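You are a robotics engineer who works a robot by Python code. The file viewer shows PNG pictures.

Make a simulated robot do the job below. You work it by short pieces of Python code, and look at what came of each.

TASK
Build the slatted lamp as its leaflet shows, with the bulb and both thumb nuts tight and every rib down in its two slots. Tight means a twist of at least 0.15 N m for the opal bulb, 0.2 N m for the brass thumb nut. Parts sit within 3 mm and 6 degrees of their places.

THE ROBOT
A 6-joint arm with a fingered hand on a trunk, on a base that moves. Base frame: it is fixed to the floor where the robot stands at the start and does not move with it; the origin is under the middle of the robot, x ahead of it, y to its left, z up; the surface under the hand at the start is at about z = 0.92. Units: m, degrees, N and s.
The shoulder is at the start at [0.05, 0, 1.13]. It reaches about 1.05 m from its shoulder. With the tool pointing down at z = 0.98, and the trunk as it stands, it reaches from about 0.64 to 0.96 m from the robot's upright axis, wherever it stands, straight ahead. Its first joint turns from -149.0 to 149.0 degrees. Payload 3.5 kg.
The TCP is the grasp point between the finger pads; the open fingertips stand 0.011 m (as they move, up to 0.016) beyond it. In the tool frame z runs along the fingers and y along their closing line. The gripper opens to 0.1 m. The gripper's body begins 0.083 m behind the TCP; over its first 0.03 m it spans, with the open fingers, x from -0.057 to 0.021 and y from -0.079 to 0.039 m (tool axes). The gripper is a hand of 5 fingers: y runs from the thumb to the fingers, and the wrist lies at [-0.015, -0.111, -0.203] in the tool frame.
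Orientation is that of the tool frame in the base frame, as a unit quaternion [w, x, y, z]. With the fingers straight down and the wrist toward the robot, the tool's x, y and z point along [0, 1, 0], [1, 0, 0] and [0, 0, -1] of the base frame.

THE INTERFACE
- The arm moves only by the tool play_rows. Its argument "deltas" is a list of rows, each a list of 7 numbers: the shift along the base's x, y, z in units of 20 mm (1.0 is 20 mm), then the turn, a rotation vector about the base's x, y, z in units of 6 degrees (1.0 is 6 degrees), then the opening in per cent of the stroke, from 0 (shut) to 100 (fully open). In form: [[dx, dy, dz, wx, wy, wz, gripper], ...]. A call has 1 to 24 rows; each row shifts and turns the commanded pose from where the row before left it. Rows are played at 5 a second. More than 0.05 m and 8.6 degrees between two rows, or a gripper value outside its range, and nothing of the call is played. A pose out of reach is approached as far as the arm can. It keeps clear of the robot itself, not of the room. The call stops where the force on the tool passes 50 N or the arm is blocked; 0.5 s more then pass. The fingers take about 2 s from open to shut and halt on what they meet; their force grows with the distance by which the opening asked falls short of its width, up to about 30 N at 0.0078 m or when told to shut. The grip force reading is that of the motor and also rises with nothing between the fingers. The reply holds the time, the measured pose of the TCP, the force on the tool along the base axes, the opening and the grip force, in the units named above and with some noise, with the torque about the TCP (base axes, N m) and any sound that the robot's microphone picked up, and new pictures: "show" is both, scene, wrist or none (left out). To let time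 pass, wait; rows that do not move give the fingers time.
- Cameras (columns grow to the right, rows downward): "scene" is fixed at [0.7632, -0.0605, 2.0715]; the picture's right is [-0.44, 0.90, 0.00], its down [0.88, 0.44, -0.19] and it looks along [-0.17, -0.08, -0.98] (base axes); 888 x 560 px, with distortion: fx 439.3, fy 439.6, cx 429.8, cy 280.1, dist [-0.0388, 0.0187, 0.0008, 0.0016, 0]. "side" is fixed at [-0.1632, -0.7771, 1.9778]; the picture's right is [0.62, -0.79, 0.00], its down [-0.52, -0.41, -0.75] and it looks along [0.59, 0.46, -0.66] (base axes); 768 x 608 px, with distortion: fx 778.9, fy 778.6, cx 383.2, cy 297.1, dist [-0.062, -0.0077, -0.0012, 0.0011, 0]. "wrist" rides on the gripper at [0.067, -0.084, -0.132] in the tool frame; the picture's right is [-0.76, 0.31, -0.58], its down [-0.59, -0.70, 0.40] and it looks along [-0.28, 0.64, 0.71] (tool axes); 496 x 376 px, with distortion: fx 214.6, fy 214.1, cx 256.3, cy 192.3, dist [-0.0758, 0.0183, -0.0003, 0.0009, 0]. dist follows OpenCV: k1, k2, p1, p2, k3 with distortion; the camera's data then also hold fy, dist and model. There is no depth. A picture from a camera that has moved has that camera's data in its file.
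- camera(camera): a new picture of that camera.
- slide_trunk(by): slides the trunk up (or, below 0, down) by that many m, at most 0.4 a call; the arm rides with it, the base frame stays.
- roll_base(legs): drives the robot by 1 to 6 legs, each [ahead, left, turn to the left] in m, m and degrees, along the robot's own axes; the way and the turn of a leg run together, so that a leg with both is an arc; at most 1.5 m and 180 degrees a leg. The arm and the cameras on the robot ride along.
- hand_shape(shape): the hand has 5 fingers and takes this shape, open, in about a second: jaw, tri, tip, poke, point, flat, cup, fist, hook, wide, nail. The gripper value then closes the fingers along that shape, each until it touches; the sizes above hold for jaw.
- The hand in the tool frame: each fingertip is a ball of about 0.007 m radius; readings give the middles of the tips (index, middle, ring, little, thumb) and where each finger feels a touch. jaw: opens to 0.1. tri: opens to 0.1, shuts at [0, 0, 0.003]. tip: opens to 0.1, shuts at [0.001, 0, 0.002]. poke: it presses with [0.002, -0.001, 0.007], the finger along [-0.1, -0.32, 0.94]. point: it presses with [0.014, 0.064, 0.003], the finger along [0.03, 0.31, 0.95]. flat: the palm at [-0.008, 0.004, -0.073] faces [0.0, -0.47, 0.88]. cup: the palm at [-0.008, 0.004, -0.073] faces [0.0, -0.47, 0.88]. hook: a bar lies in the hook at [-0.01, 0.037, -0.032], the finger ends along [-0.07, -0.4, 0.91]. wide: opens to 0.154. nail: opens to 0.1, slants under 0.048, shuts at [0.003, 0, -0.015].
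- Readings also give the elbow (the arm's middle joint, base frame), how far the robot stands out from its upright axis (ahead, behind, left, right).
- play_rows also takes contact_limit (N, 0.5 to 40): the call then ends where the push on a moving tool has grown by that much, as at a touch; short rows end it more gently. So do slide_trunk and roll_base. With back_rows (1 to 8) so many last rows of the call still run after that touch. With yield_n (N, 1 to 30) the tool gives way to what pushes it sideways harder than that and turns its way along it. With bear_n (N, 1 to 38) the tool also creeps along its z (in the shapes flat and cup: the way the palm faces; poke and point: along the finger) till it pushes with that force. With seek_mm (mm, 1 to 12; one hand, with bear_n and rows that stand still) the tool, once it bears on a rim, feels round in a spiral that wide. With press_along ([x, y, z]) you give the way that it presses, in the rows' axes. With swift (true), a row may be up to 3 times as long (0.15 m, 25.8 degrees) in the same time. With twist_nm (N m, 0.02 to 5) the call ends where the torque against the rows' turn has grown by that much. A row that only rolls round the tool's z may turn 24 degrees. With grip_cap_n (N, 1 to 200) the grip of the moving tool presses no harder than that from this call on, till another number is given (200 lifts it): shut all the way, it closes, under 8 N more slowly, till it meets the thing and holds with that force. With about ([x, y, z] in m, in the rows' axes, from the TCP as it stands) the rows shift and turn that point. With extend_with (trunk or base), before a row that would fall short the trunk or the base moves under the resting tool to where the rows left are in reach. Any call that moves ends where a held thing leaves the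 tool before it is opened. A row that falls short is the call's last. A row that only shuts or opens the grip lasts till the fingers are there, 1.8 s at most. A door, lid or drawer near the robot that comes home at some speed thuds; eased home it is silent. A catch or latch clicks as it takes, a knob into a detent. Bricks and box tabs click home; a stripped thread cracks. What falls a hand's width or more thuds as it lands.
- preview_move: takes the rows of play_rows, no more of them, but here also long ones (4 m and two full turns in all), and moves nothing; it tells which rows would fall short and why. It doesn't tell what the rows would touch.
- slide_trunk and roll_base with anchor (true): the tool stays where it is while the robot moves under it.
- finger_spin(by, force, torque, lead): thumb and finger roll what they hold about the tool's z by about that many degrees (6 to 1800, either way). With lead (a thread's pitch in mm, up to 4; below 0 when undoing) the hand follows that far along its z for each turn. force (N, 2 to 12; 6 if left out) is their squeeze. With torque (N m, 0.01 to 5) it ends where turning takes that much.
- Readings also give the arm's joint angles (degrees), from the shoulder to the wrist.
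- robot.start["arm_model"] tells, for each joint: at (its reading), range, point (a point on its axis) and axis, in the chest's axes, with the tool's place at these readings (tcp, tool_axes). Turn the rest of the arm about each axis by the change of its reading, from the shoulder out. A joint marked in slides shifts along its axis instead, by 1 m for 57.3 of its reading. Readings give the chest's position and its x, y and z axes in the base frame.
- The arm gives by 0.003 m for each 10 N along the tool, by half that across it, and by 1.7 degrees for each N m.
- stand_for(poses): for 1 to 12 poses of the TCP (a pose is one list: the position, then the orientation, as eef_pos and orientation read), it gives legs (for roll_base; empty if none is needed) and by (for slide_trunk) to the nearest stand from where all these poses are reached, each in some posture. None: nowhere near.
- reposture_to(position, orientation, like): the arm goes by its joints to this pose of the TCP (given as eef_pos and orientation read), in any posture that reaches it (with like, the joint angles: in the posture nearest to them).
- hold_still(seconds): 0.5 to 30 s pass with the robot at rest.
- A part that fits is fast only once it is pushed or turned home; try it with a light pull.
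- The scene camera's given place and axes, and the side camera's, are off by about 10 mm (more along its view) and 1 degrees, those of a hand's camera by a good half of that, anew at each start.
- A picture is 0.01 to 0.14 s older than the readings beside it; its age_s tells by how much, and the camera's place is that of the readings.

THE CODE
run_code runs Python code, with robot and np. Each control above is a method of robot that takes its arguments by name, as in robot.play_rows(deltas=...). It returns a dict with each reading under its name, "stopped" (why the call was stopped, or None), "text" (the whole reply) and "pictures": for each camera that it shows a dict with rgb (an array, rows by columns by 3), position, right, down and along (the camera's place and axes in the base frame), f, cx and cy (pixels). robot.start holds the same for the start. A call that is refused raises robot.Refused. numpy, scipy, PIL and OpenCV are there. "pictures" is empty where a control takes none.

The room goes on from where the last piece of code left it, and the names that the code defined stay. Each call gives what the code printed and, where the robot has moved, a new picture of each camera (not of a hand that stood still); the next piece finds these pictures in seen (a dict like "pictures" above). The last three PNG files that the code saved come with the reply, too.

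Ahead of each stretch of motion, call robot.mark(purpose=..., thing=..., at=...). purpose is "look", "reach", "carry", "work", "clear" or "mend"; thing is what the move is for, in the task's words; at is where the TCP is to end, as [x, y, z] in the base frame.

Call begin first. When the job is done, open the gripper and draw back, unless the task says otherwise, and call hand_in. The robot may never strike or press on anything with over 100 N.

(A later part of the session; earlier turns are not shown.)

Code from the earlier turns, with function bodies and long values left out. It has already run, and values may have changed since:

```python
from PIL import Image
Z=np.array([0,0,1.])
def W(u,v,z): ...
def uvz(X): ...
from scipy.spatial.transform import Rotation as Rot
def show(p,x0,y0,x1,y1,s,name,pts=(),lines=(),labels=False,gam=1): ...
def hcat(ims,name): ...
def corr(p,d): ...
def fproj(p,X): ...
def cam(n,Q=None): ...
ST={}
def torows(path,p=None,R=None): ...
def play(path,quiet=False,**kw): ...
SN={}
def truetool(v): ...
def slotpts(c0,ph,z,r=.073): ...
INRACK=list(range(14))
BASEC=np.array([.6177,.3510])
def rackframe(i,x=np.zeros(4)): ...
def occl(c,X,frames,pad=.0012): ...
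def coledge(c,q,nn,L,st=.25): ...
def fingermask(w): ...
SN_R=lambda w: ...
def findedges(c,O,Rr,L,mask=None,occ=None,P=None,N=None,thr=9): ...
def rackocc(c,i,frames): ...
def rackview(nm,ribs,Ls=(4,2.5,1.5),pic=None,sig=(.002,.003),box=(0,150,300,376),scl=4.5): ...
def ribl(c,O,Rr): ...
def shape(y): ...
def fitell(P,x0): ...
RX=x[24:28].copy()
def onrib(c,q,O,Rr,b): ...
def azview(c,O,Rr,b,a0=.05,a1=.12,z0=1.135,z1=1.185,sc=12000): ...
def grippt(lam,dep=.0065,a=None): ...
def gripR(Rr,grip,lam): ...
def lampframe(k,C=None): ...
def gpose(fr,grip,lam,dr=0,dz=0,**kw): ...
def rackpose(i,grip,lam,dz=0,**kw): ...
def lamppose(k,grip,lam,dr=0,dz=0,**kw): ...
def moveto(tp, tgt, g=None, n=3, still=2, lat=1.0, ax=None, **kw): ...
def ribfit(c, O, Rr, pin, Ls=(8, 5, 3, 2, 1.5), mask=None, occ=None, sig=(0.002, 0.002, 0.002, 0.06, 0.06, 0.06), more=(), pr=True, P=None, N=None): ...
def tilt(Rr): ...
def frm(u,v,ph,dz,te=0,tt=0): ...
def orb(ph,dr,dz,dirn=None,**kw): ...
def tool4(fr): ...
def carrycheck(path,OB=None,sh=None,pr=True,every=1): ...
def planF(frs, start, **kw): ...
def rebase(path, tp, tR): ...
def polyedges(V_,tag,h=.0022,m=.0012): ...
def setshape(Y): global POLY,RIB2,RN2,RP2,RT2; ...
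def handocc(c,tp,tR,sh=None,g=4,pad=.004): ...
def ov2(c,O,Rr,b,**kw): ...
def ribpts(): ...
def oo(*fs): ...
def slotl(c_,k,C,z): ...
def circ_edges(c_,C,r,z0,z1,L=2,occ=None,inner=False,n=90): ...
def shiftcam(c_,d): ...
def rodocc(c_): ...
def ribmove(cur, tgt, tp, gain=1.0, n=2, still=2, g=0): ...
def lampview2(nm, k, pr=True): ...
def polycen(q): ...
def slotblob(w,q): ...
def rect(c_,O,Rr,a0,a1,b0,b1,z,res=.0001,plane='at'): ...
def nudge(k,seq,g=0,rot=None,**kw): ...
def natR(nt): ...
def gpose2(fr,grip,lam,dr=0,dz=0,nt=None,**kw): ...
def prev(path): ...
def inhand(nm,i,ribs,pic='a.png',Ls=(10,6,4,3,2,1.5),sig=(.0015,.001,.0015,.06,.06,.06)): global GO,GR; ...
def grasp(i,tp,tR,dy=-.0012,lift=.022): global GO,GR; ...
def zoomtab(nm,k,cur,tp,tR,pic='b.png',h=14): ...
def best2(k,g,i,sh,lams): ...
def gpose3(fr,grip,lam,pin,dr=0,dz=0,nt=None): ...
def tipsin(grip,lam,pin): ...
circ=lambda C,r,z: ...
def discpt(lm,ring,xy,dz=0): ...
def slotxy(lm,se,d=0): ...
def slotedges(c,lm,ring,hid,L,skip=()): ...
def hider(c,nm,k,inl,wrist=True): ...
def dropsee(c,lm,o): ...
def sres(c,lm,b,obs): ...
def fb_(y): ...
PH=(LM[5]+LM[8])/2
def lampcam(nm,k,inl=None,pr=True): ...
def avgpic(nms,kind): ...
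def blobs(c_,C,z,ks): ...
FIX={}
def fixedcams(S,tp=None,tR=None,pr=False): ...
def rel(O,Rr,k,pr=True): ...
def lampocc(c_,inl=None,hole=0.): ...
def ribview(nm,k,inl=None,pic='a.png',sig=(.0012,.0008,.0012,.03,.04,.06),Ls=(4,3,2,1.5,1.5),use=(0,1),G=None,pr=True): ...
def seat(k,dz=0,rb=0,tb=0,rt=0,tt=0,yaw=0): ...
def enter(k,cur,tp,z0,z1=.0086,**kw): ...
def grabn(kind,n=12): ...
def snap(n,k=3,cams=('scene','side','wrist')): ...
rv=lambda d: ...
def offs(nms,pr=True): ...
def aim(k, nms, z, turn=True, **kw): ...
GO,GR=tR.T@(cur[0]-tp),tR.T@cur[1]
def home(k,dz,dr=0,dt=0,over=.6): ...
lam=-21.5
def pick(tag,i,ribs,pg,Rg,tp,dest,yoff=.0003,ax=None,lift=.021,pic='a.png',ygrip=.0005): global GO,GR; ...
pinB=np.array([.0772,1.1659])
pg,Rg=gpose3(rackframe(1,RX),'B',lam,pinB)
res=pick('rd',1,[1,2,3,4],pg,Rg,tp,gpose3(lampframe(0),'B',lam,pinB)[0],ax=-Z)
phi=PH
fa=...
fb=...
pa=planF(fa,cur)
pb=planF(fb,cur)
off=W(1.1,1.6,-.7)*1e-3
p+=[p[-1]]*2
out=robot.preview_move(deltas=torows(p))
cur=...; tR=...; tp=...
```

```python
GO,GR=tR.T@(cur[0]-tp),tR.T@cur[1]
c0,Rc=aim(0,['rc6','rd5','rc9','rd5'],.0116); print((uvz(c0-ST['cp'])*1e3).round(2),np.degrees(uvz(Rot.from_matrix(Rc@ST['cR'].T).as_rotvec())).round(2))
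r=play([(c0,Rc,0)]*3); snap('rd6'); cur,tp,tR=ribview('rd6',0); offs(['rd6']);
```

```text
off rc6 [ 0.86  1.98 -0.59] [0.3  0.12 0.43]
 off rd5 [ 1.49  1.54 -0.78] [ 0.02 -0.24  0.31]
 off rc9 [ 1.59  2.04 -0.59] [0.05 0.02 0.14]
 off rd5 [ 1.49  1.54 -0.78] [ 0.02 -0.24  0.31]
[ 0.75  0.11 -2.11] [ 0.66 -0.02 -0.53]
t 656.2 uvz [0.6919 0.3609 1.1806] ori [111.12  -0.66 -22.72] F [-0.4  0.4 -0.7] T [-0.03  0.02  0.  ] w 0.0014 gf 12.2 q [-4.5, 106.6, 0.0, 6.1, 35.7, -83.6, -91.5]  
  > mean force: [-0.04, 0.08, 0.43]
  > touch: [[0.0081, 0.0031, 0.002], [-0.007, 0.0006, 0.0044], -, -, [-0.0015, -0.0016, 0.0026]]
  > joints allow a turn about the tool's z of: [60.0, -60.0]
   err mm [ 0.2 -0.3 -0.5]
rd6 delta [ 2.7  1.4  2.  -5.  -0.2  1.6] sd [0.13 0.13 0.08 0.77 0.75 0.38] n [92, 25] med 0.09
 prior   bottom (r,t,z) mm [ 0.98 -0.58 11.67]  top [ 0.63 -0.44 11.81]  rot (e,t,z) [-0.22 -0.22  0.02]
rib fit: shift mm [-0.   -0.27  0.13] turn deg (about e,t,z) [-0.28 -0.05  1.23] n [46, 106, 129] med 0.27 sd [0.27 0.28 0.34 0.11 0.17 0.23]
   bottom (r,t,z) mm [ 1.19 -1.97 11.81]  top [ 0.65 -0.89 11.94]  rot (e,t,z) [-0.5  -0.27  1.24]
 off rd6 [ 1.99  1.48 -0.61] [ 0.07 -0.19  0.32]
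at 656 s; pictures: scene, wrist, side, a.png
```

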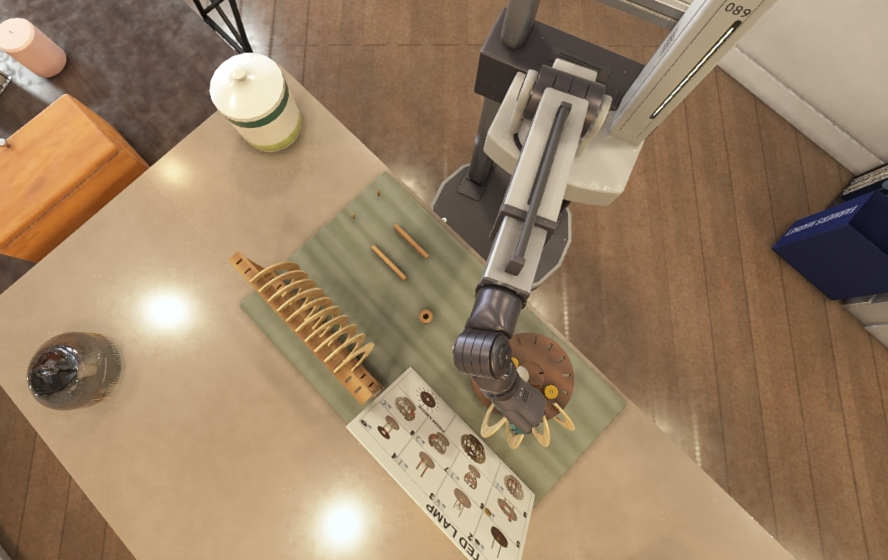

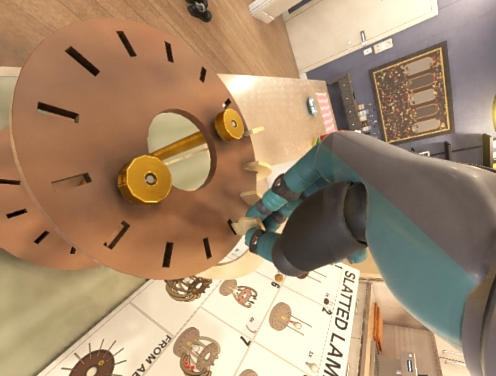

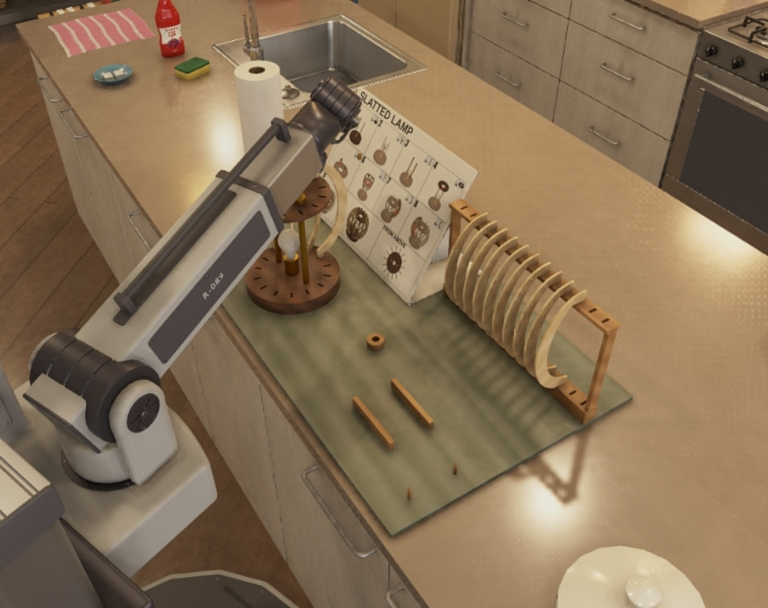

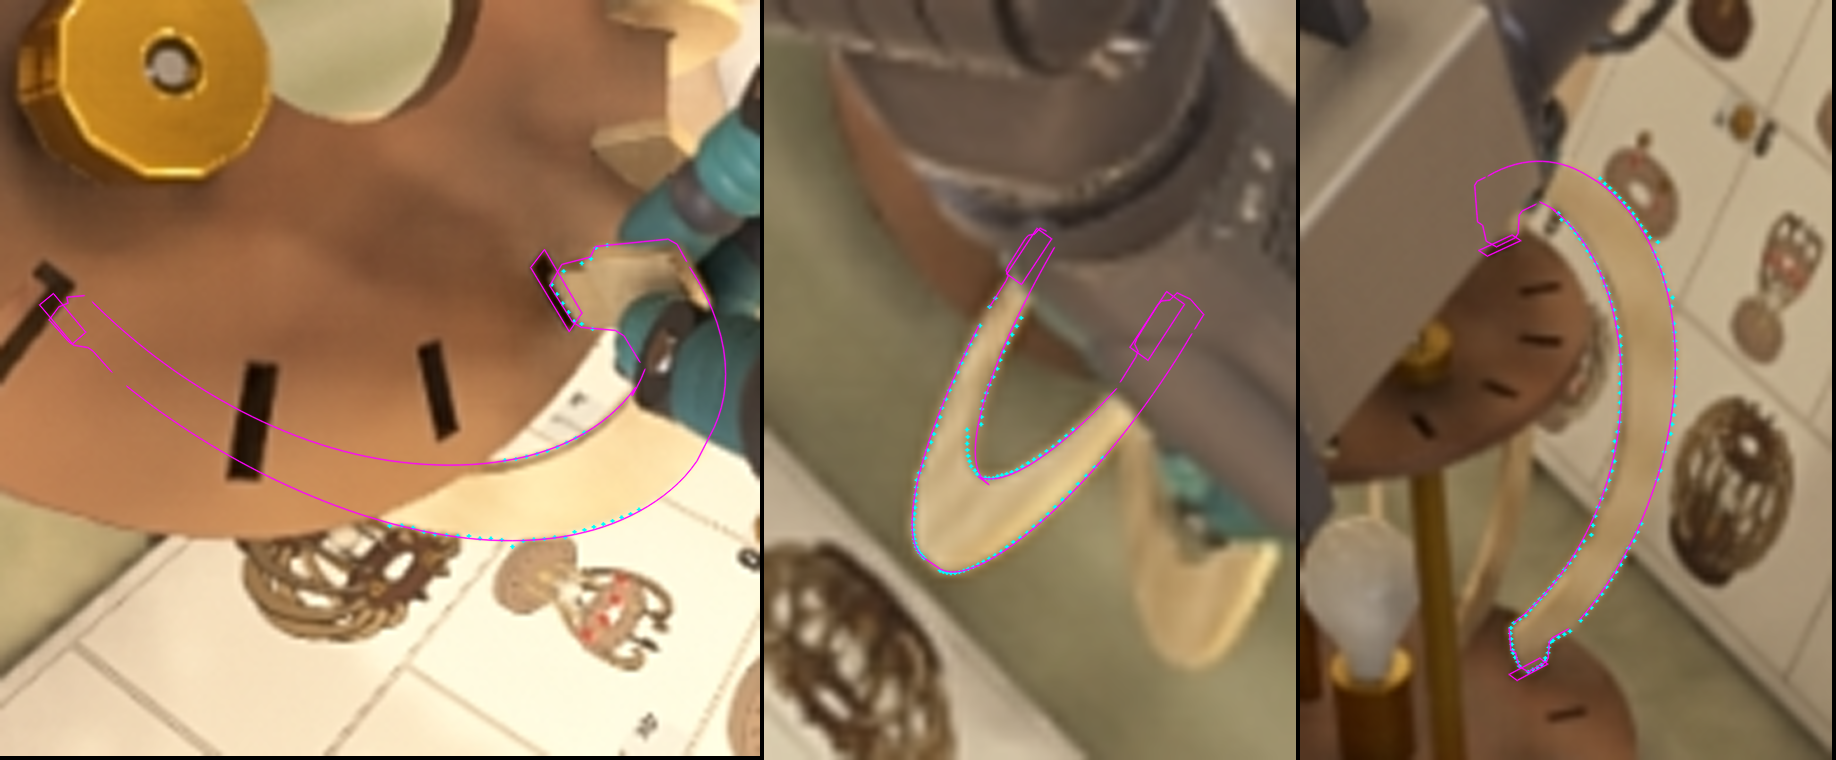

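```python
ims=[show(SN[n]['wrist'],185,205,285,290,6,None,lines=ribl(cam('rd6'),*cur)) for n in('rd4','rd5','rd6')]; hcat(ims,'b.png')
Gs=(GO,GR)
for nm in('rd5','rd6'):
    for use in((0,),(1,),(0,1)):
        print(nm,use,end=''); ribview(nm,0,use=use,pic=None,pr=False,G=(tR.T@(cur[0]-tp),tR.T@cur[1]))
# seated rib 1 as a check of the fixed cameras
S=SN['rd1']; cs,cn=fixedcams(S); tp_,tR_=truetool('rd1')
for k in(1,2,3):
    inl=[j for j in(1,2,3) if j!=k]; O,Rr,DD=ribfit(cs,*seat(k),(.073,1.155),Ls=(2,1.5,1.5),occ=lampocc(cs,inl),sig=(.0006,.002,.0003,.03,.006,.1),pr=False); print(k,len(DD[0][0]),end=''); rel(O,Rr,k)
```

```text
rd5 (0,)   bottom (r,t,z) mm [-0.86 -2.99 13.88]  top [-0.81 -0.74 14.  ]  rot (e,t,z) [-0.84 -0.1   0.57]
rd5 (1,)   bottom (r,t,z) mm [-0.54 -3.66 13.67]  top [-0.45 -0.43 13.77]  rot (e,t,z) [-1.14 -0.09  0.81]
rd5 (0, 1)   bottom (r,t,z) mm [-0.56 -3.34 13.84]  top [-0.77 -0.74 13.95]  rot (e,t,z) [-0.95 -0.18  0.68]
rd6 (0,)   bottom (r,t,z) mm [ 0.29 -1.62 12.01]  top [ 0.71 -0.83 12.14]  rot (e,t,z) [-0.42  0.01  0.98]
rd6 (1,)   bottom (r,t,z) mm [ 0.92 -2.72 11.89]  top [ 1.1  -0.55 12.01]  rot (e,t,z) [-0.82 -0.05  1.52]
rd6 (0, 1)   bottom (r,t,z) mm [ 1.17 -2.06 11.92]  top [ 0.6  -0.98 12.05]  rot (e,t,z) [-0.5  -0.28  1.31]
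1 136   bottom (r,t,z) mm [ 0.77  0.29 -0.  ]  top [ 0.93 -0.61  0.14]  rot (e,t,z) [0.05 0.01 0.08]
2 119   bottom (r,t,z) mm [ 1.1   1.22 -0.  ]  top [ 1.34 -0.44  0.14]  rot (e,t,z) [0.29 0.14 1.39]
3 103   bottom (r,t,z) mm [ 1.5   0.89 -0.  ]  top [ 1.77 -0.37  0.14]  rot (e,t,z) [0.22 0.23 1.1 ]
at 656 s; pictures: b.png
```

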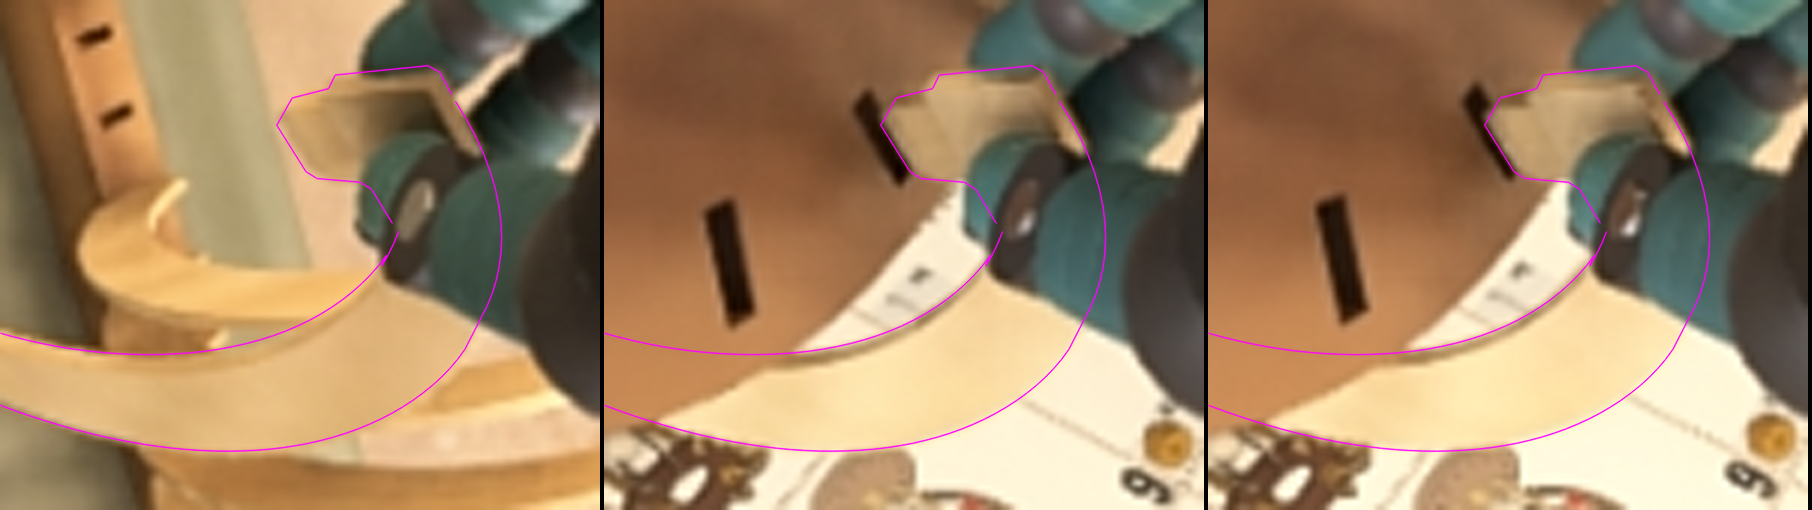

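```python
GO,GR=tR.T@(cur[0]-tp),tR.T@cur[1]
c0,Rc=aim(0,['rd5','rd6'],.0116,tb=.2,tt=-.2,yaw=.5); print((uvz(c0-ST['cp'])*1e3).round(2),np.degrees(uvz(Rot.from_matrix(Rc@ST['cR'].T).as_rotvec())).round(2))
r=play([(c0,Rc,0)]*4); snap('rd7'); print(r['fingertips'])
for use in((0,),(1,)): ribview('rd7',0,use=use,pic=None,pr=False)
cur,tp,tR=ribview('rd7',0); offs(['rd7']);
```

```text
off rd5 [ 1.49  1.54 -0.78] [ 0.02 -0.24  0.31]
 off rd6 [ 1.99  1.48 -0.61] [ 0.07 -0.19  0.32]
[-0.4   0.33 -0.12] [ 0.43  0.24 -0.74]
t 657.1 uvz [0.6904 0.3608 1.1795] ori [109.83  -0.05 -22.48] F [-0.1 -0.3 -0.7] T [-0.    0.01  0.02] w 0.0009 gf 12.2 q [-4.6, 106.6, 0.0, 6.0, 35.7, -83.1, -90.5]  
  > mean force: [0.07, 0.25, 0.0]
  > touch: [[0.0082, 0.0037, 0.0015], [-0.0073, 0.0014, 0.0035], -, -, [-0.0009, -0.0019, 0.0031]]
  > joints allow a turn about the tool's z of: [60.0, -60.0]
   err mm [-0.9 -0.7 -1.4]
[[0.0077, 0.0098, 0.0037], [-0.0079, 0.0053, 0.0048], [-0.0231, -0.0199, -0.056], [-0.0315, -0.0167, -0.0631], [-0.0002, -0.0069, 0.0019]]
   bottom (r,t,z) mm [-3.53  0.55 11.86]  top [-0.09 -0.18 11.98]  rot (e,t,z) [ 0.03  0.9  -0.64]
   bottom (r,t,z) mm [-2.61 -0.   11.49]  top [ 0.41  0.3  11.61]  rot (e,t,z) [-0.27  0.77 -0.3 ]
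rd7 delta [ 0.2  1.2  1.  -5.8  1.8  1.5] sd [0.12 0.12 0.08 0.73 0.71 0.4 ] n [91, 19] med 0.09
 prior   bottom (r,t,z) mm [-1.04 -0.04 11.65]  top [-0.64 -0.24 11.79]  rot (e,t,z) [-0.12 -0.    0.25]
rib fit: shift mm [0.31 0.   0.07] turn deg (about e,t,z) [ 0.1   0.41 -0.81] n [44, 106, 130] med 0.25 sd [0.31 0.22 0.28 0.09 0.19 0.21]
   bottom (r,t,z) mm [-2.27  0.41 11.76]  top [-0.47 -0.14 11.9 ]  rot (e,t,z) [-0.02  0.41 -0.56]
 off rd7 [ 1.14  1.38 -0.65] [-0.03 -0.11  0.07]
at 657 s; pictures: scene, wrist, side, a.png
```

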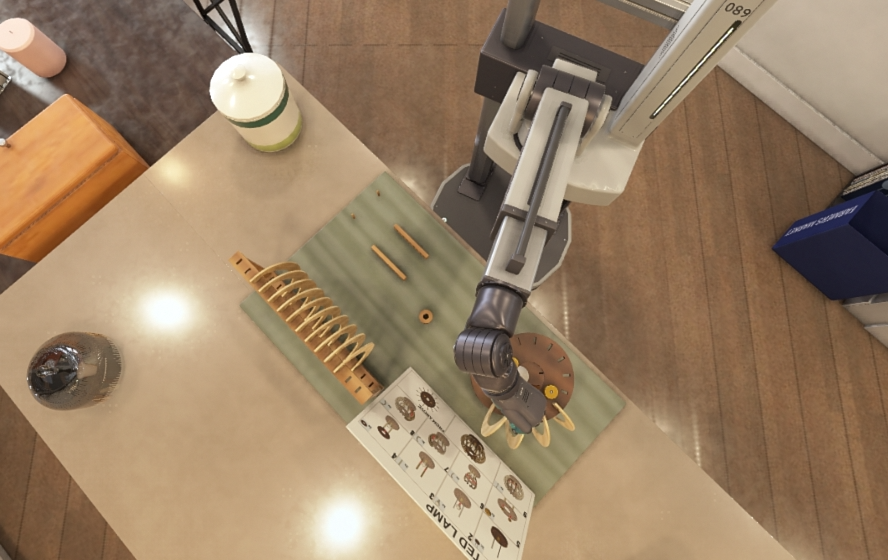

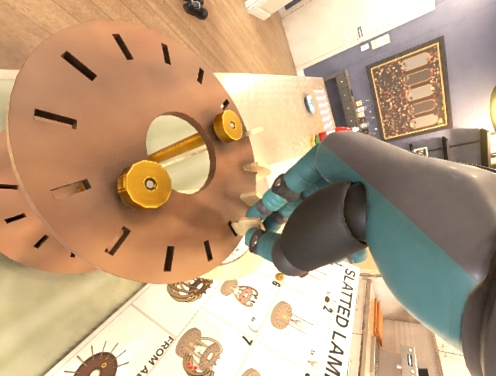

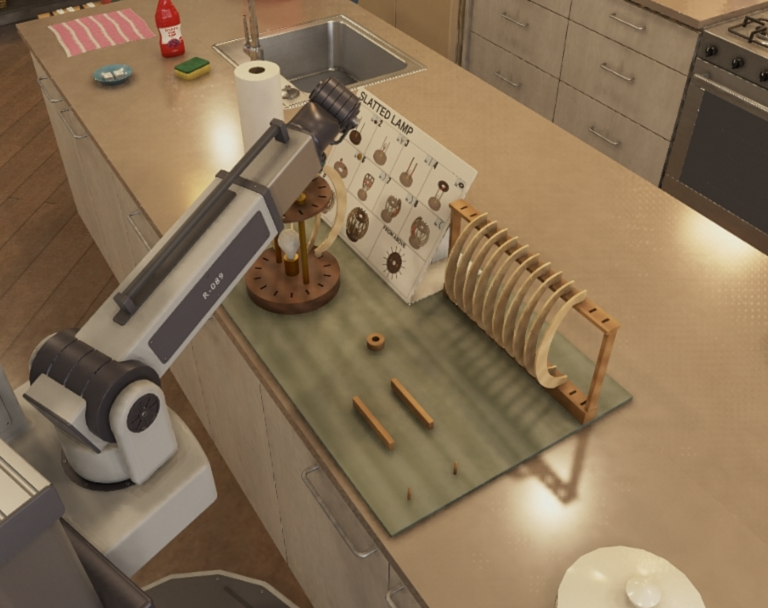

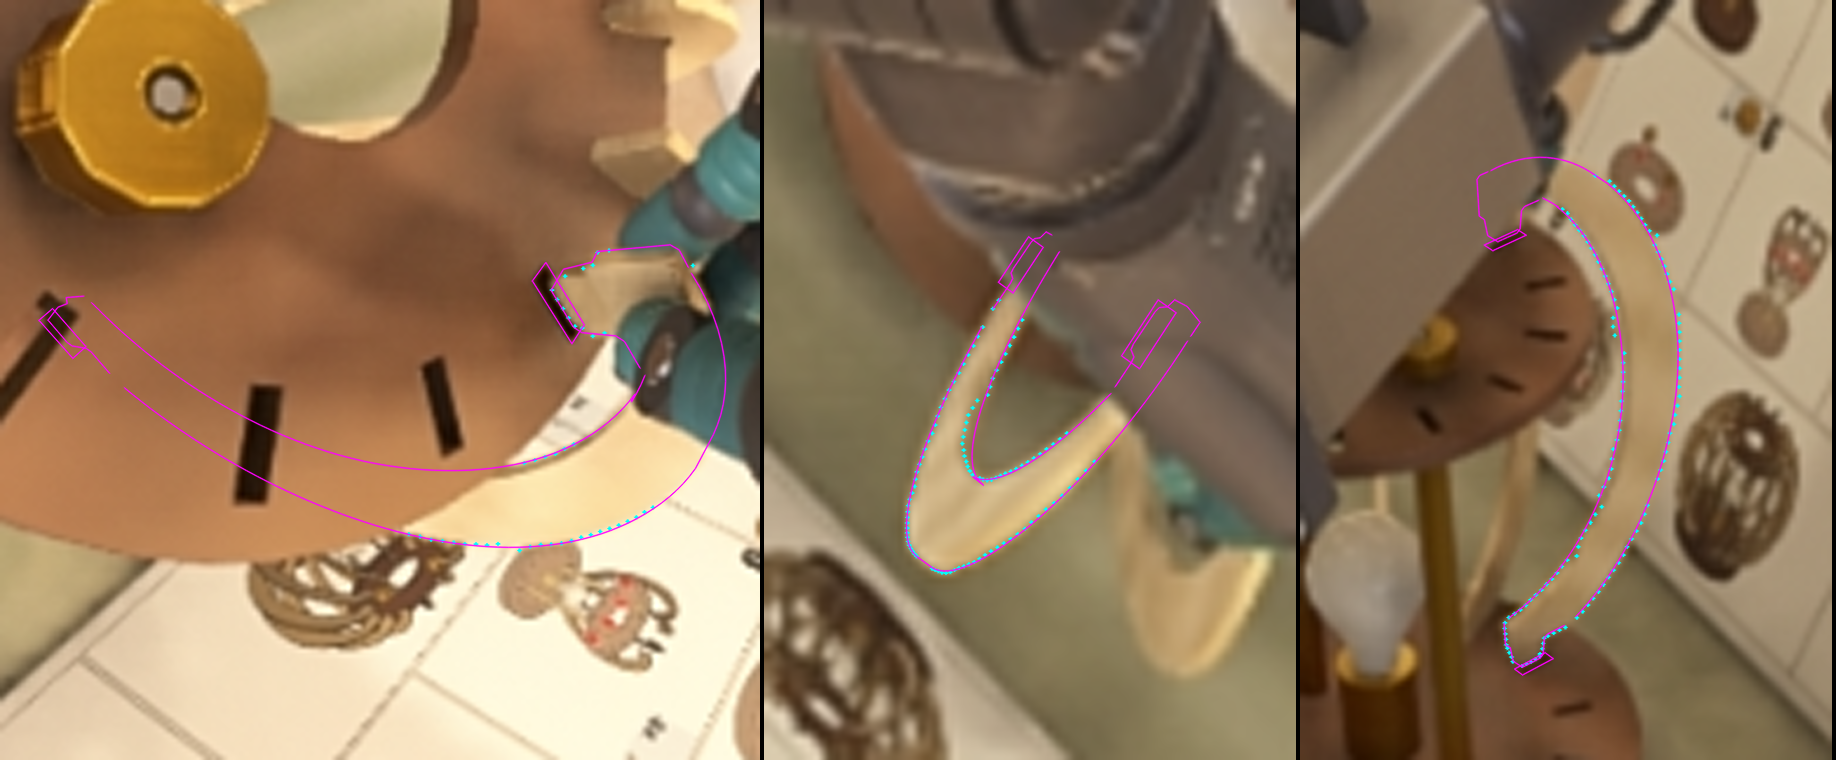

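```python
GO,GR=tR.T@(cur[0]-tp),tR.T@cur[1]
r=nudge(0,[(.9,-.1,0),(.9,-.1,-.3),(.9,-.1,-1.6),(.9,-.1,-2.8),(.9,-.1,-2.8),(.9,-.1,-2.8)]); snap('rd8'); print(r['fingertips'])
cur,tp,tR=ribview('rd8',0); offs(['rd8']);
```

```text
t 658.4 uvz [0.6918 0.3612 1.1786] ori [109.85  -0.17 -22.6 ] F [ 0.9 -0.5  3.2] T [ 0.01  0.03 -0.02] w 0.0009 gf 11.8 q [-4.6, 106.4, 0.0, 6.0, 35.7, -82.9, -90.6]  
  > mean force: [-0.14, -0.72, 2.58]
  > touch: [[0.0077, 0.0036, 0.0021], [-0.0088, 0.0007, 0.0046], -, -, [-0.0008, -0.0013, 0.0033]]
  > joints allow a turn about the tool's z of: [60.0, -60.0]
   err mm [-0.4 -0.4  0.5]
[[0.0077, 0.0098, 0.0037], [-0.0079, 0.0053, 0.0048], [-0.0231, -0.0199, -0.056], [-0.0315, -0.0167, -0.0631], [-0.0002, -0.0069, 0.0019]]
rd8 delta [ 0.2  1.1  0.2 -4.9  1.6  0.6] sd [0.13 0.12 0.08 0.75 0.79 0.41] n [92, 17] med 0.09
 prior   bottom (r,t,z) mm [-1.38  0.72 10.44]  top [ 0.25  0.07 10.57]  rot (e,t,z) [ 0.01  0.36 -0.59]
rib fit: shift mm [ 0.19 -0.15  0.21] turn deg (about e,t,z) [ 0.03  0.17 -0.03] n [42, 105, 132] med 0.29 sd [0.31 0.25 0.33 0.1  0.19 0.23]
   bottom (r,t,z) mm [-1.84  0.68 10.67]  top [ 0.38 -0.07 10.8 ]  rot (e,t,z) [ 0.04  0.54 -0.62]
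 off rd8 [0.89 1.65 0.83] [ 0.01 -0.15  0.04]
at 658 s; pictures: scene, wrist, side, a.png
```

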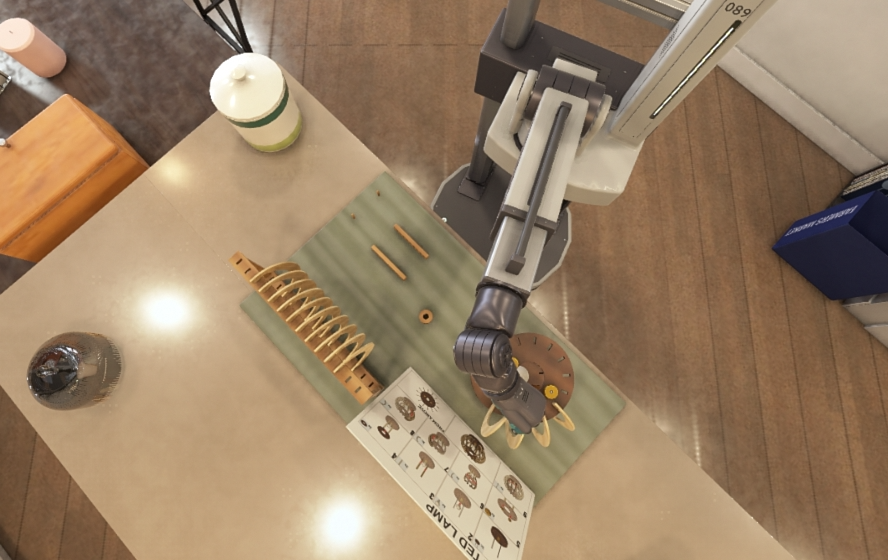

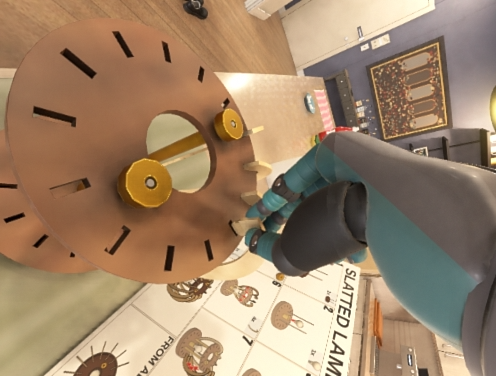

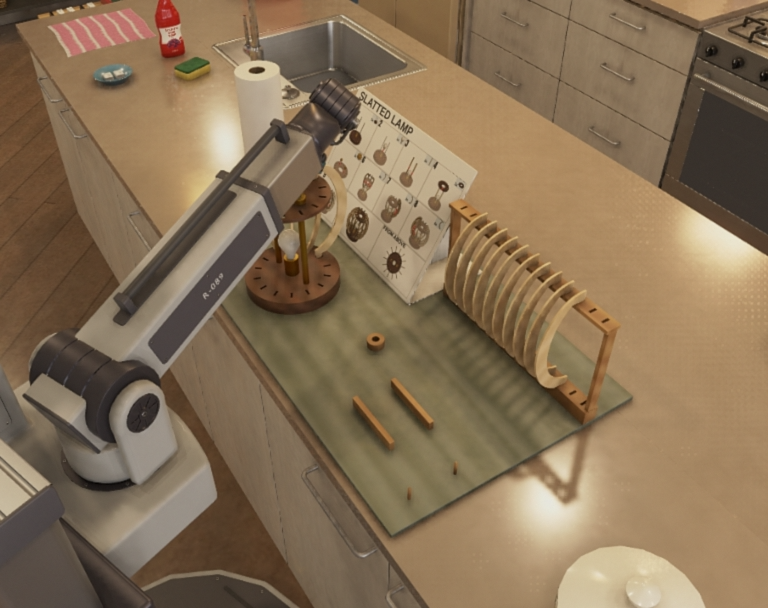

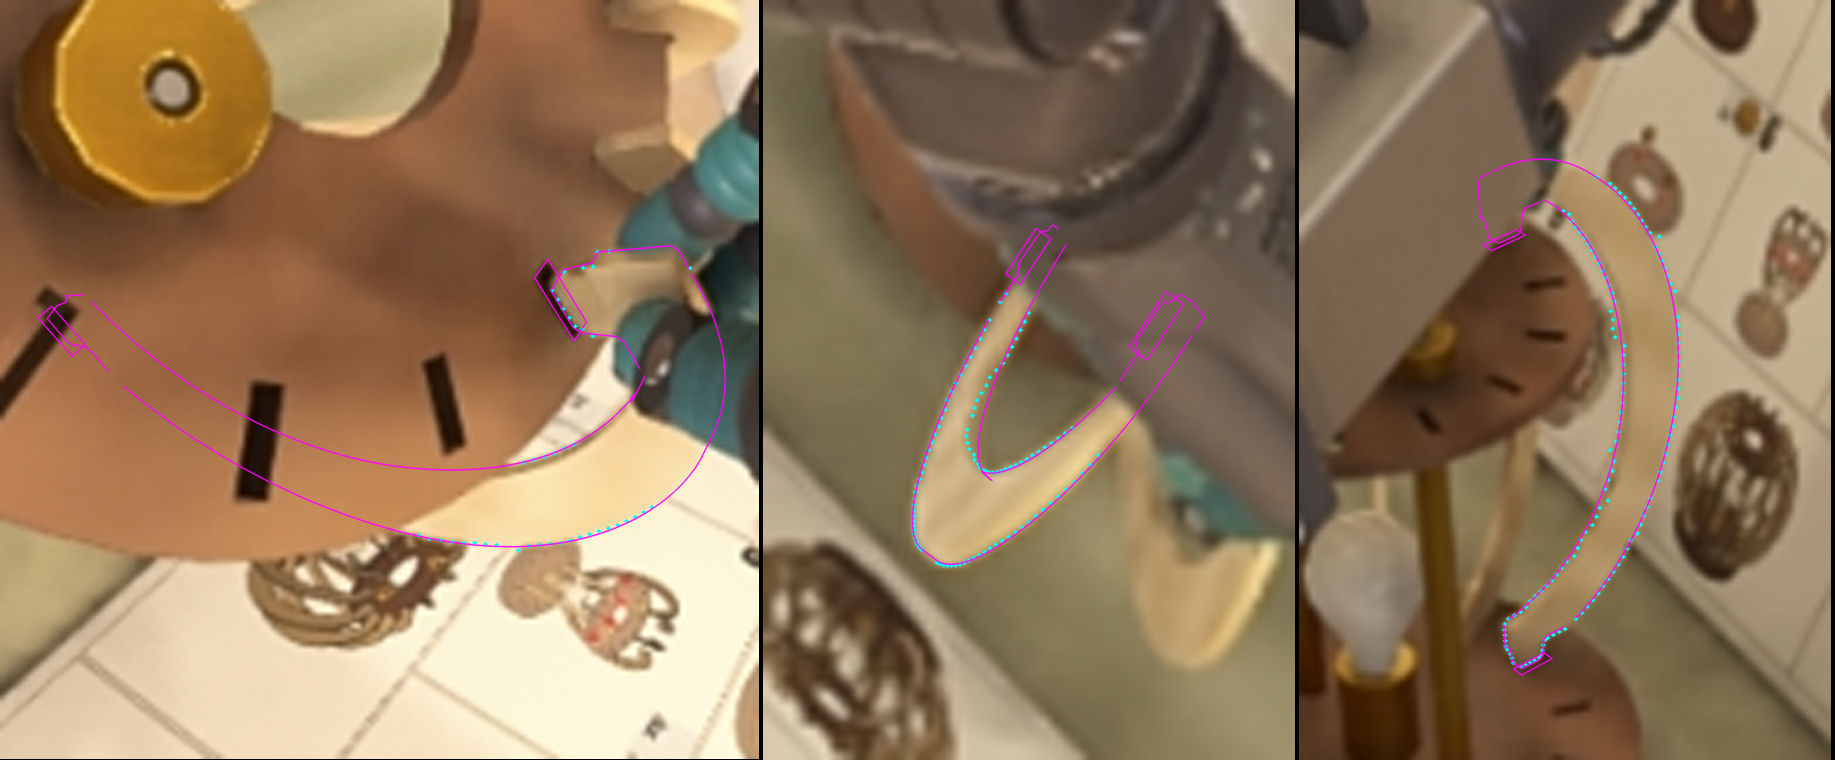

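```python
GO,GR=tR.T@(cur[0]-tp),tR.T@cur[1]
c0,Rc=aim(0,['rd5','rd6','rd7'],.0115,rb=.2,yaw=-.3); print((uvz(c0-ST['cp'])*1e3).round(2),np.degrees(uvz(Rot.from_matrix(Rc@ST['cR'].T).as_rotvec())).round(2))
robot.mark(purpose='mend',thing='rib',at=[float(a) for a in c0])
r=play([(c0,ST['cR'].copy(),0)]+[(c0,Rc,0)]*3); snap('rd9'); print(r['fingertips'])
for use in((0,),(1,)): ribview('rd9',0,use=use,pic=None,pr=False)
cur,tp,tR=ribview('rd9',0,pic=None); offs(['rd9']);
def zoombot(nms,k,cur,pic='b.png'):
    ims=[];im2=[]
    for nm in nms:
        cn=corr(SN[nm]['side'],FIX['side']); q=fproj(cn,slotpts(BASEC,PH,.9615)[k])[0]; b=(q[0]-12,q[1]-16,q[0]+12,q[1]+8)
        ims.append(show(cn,*b,18,None,gam=.8)); im2.append(show(cn,*b,18,None,gam=.8,lines=[slotl(cn,k,BASEC,.9615)]+(ribl(cn,*cur) if nm==nms[-1] else [])))
    Image.fromarray(np.vstack([np.hstack(ims),np.hstack(im2)])).save(pic)
zoombot(['rd4','rd7','rd8','rd9'],0,cur)
```

```text
off rd5 [ 1.49  1.54 -0.78] [ 0.02 -0.24  0.31]
 off rd6 [ 1.99  1.48 -0.61] [ 0.07 -0.19  0.32]
 off rd7 [ 1.14  1.38 -0.65] [-0.03 -0.11  0.07]
[-1.29  0.22  2.4 ] [-0.12 -0.71  0.13]
t 659.3 uvz [0.6902 0.3616 1.1804] ori [110.03  -0.44 -22.95] F [ 0.7  1.2 -0.6] T [-0.01  0.01 -0.02] w 0.0009 gf 11.7 q [-4.8, 106.6, 0.0, 5.8, 35.3, -82.5, -90.8]  
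  > mean force: [0.34, -0.07, -0.28]
  > touch: [[0.0082, 0.0045, 0.0017], [-0.008, 0.0007, 0.004], -, -, [-0.0014, -0.001, 0.0021]]
  > joints allow a turn about the tool's z of: [60.0, -60.0]
   err mm [-0.7 -0.3 -0.1]
[[0.0077, 0.0098, 0.0037], [-0.0079, 0.0053, 0.0048], [-0.0231, -0.0199, -0.056], [-0.0315, -0.0167, -0.0631], [-0.0002, -0.0069, 0.0019]]
   bottom (r,t,z) mm [-1.65  0.64 11.38]  top [ 0.08  0.12 11.52]  rot (e,t,z) [-0.03  0.39 -0.79]
   bottom (r,t,z) mm [-0.81 -0.48 11.32]  top [ 0.23  0.32 11.46]  rot (e,t,z) [-0.42  0.18 -0.31]
rd9 delta [ 0.8  1.4  1.2 -5.2 -0.   2.9] sd [0.12 0.13 0.08 0.74 0.74 0.42] n [91, 17] med 0.08
 prior   bottom (r,t,z) mm [-0.05  0.3  11.48]  top [-0.3   0.13 11.62]  rot (e,t,z) [-0.13 -0.2  -0.64]
rib fit: shift mm [ 0.   -0.02 -0.15] turn deg (about e,t,z) [0.01 0.07 0.01] n [41, 108, 135] med 0.27 sd [0.33 0.22 0.28 0.09 0.2  0.23]
   bottom (r,t,z) mm [-0.32  0.3  11.34]  top [-0.33  0.11 11.48]  rot (e,t,z) [-0.12 -0.12 -0.63]
 off rd9 [ 1.18  1.53 -0.7 ] [ 0.07 -0.19 -0.11]
at 659 s; pictures: scene, wrist, side, b.png
```

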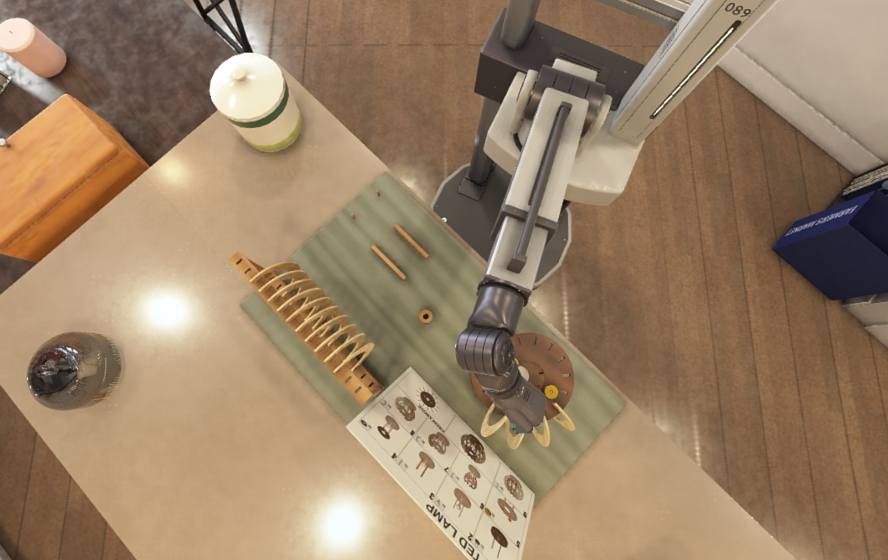

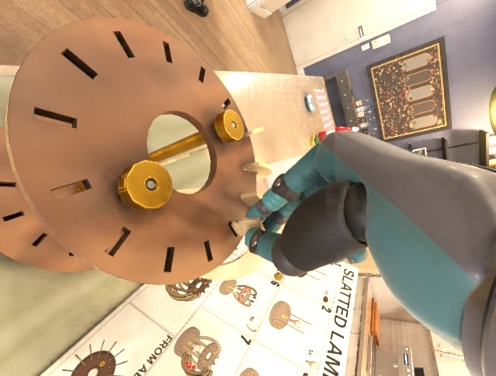

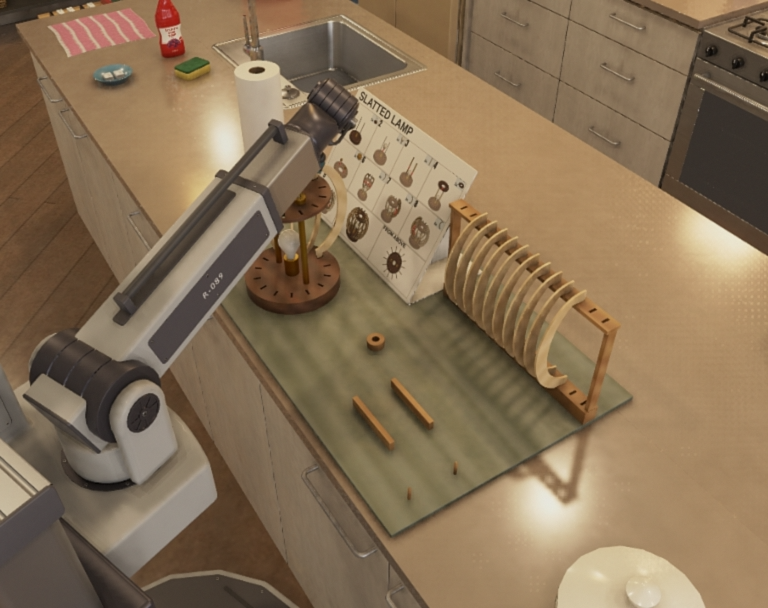

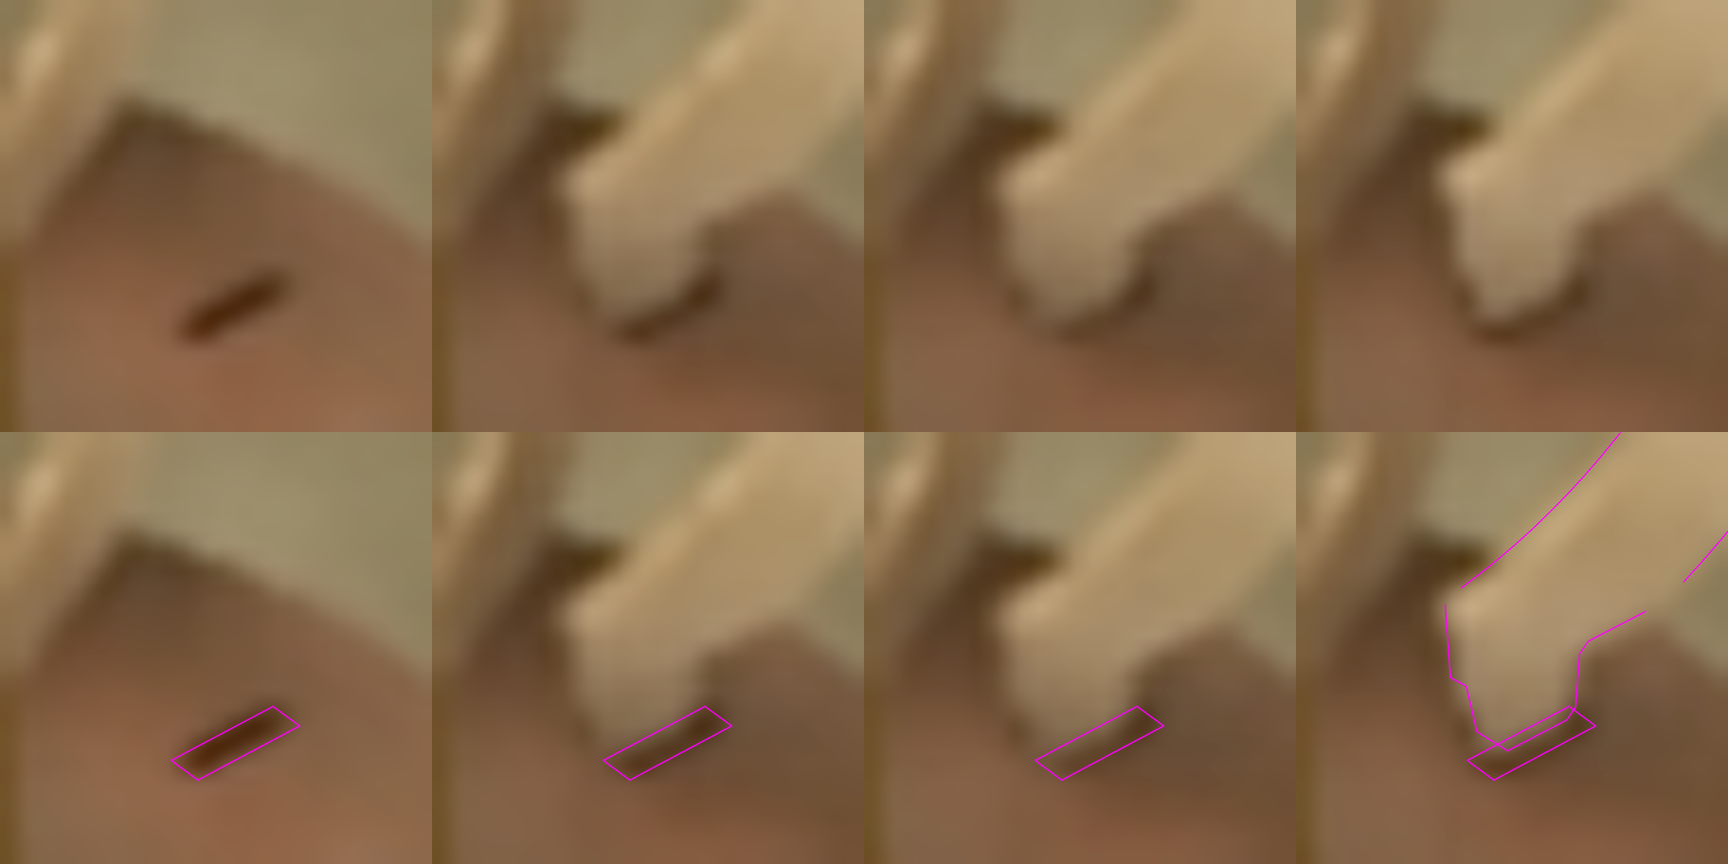

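```python
GO,GR=tR.T@(cur[0]-tp),tR.T@cur[1]
robot.mark(purpose='carry',thing='rib',at=[float(a) for a in ST['cp']-Z*.011])
r=nudge(0,[(0,-.55,0),(0,-.55,-.2),(0,-.55,-1.3),(0,-.55,-2.4),(0,-.55,-2.4),(0,-.55,-2.4)]); snap('rd10')
cur,tp,tR=ribview('rd10',0,pic=None); offs(['rd10']); zoombot(['rd8','rd9','rd10'],0,cur)
```

```text
t 660.6 uvz [0.6905 0.3613 1.1763] ori [110.03  -0.44 -22.95] F [-0.5  0.  -0.8] T [ 0.    0.02 -0.01] w 0.0009 gf 12.1 q [-4.7, 106.5, 0.0, 5.8, 35.4, -82.4, -91.0]  
  > mean force: [-0.14, -0.07, 0.17]
  > touch: [[0.0079, 0.0036, 0.0024], [-0.0069, 0.0015, 0.0037], -, -, [-0.001, -0.0021, 0.0031]]
  > joints allow a turn about the tool's z of: [60.0, -60.0]
   err mm [-0.5 -0.  -1.8]
rd10 delta [ 1.2  0.8  0.7 -3.6  2.4  1.5] sd [0.12 0.12 0.08 0.73 0.73 0.4 ] n [93, 23] med 0.08
 prior   bottom (r,t,z) mm [-0.65 -0.84  9.72]  top [-0.54 -0.69  9.86]  rot (e,t,z) [-0.23 -0.09 -0.61]
rib fit: shift mm [-0.09  0.2  -0.01] turn deg (about e,t,z) [ 0.13 -0.05 -0.27] n [41, 107, 132] med 0.31 sd [0.33 0.24 0.3  0.1  0.21 0.23]
   bottom (r,t,z) mm [-0.55 -0.14  9.71]  top [-0.61 -0.42  9.85]  rot (e,t,z) [-0.1  -0.14 -0.88]
 off rd10 [1.02 1.29 0.08] [-0.03 -0.17 -0.09]
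at 661 s; pictures: scene, wrist, side, b.png
```

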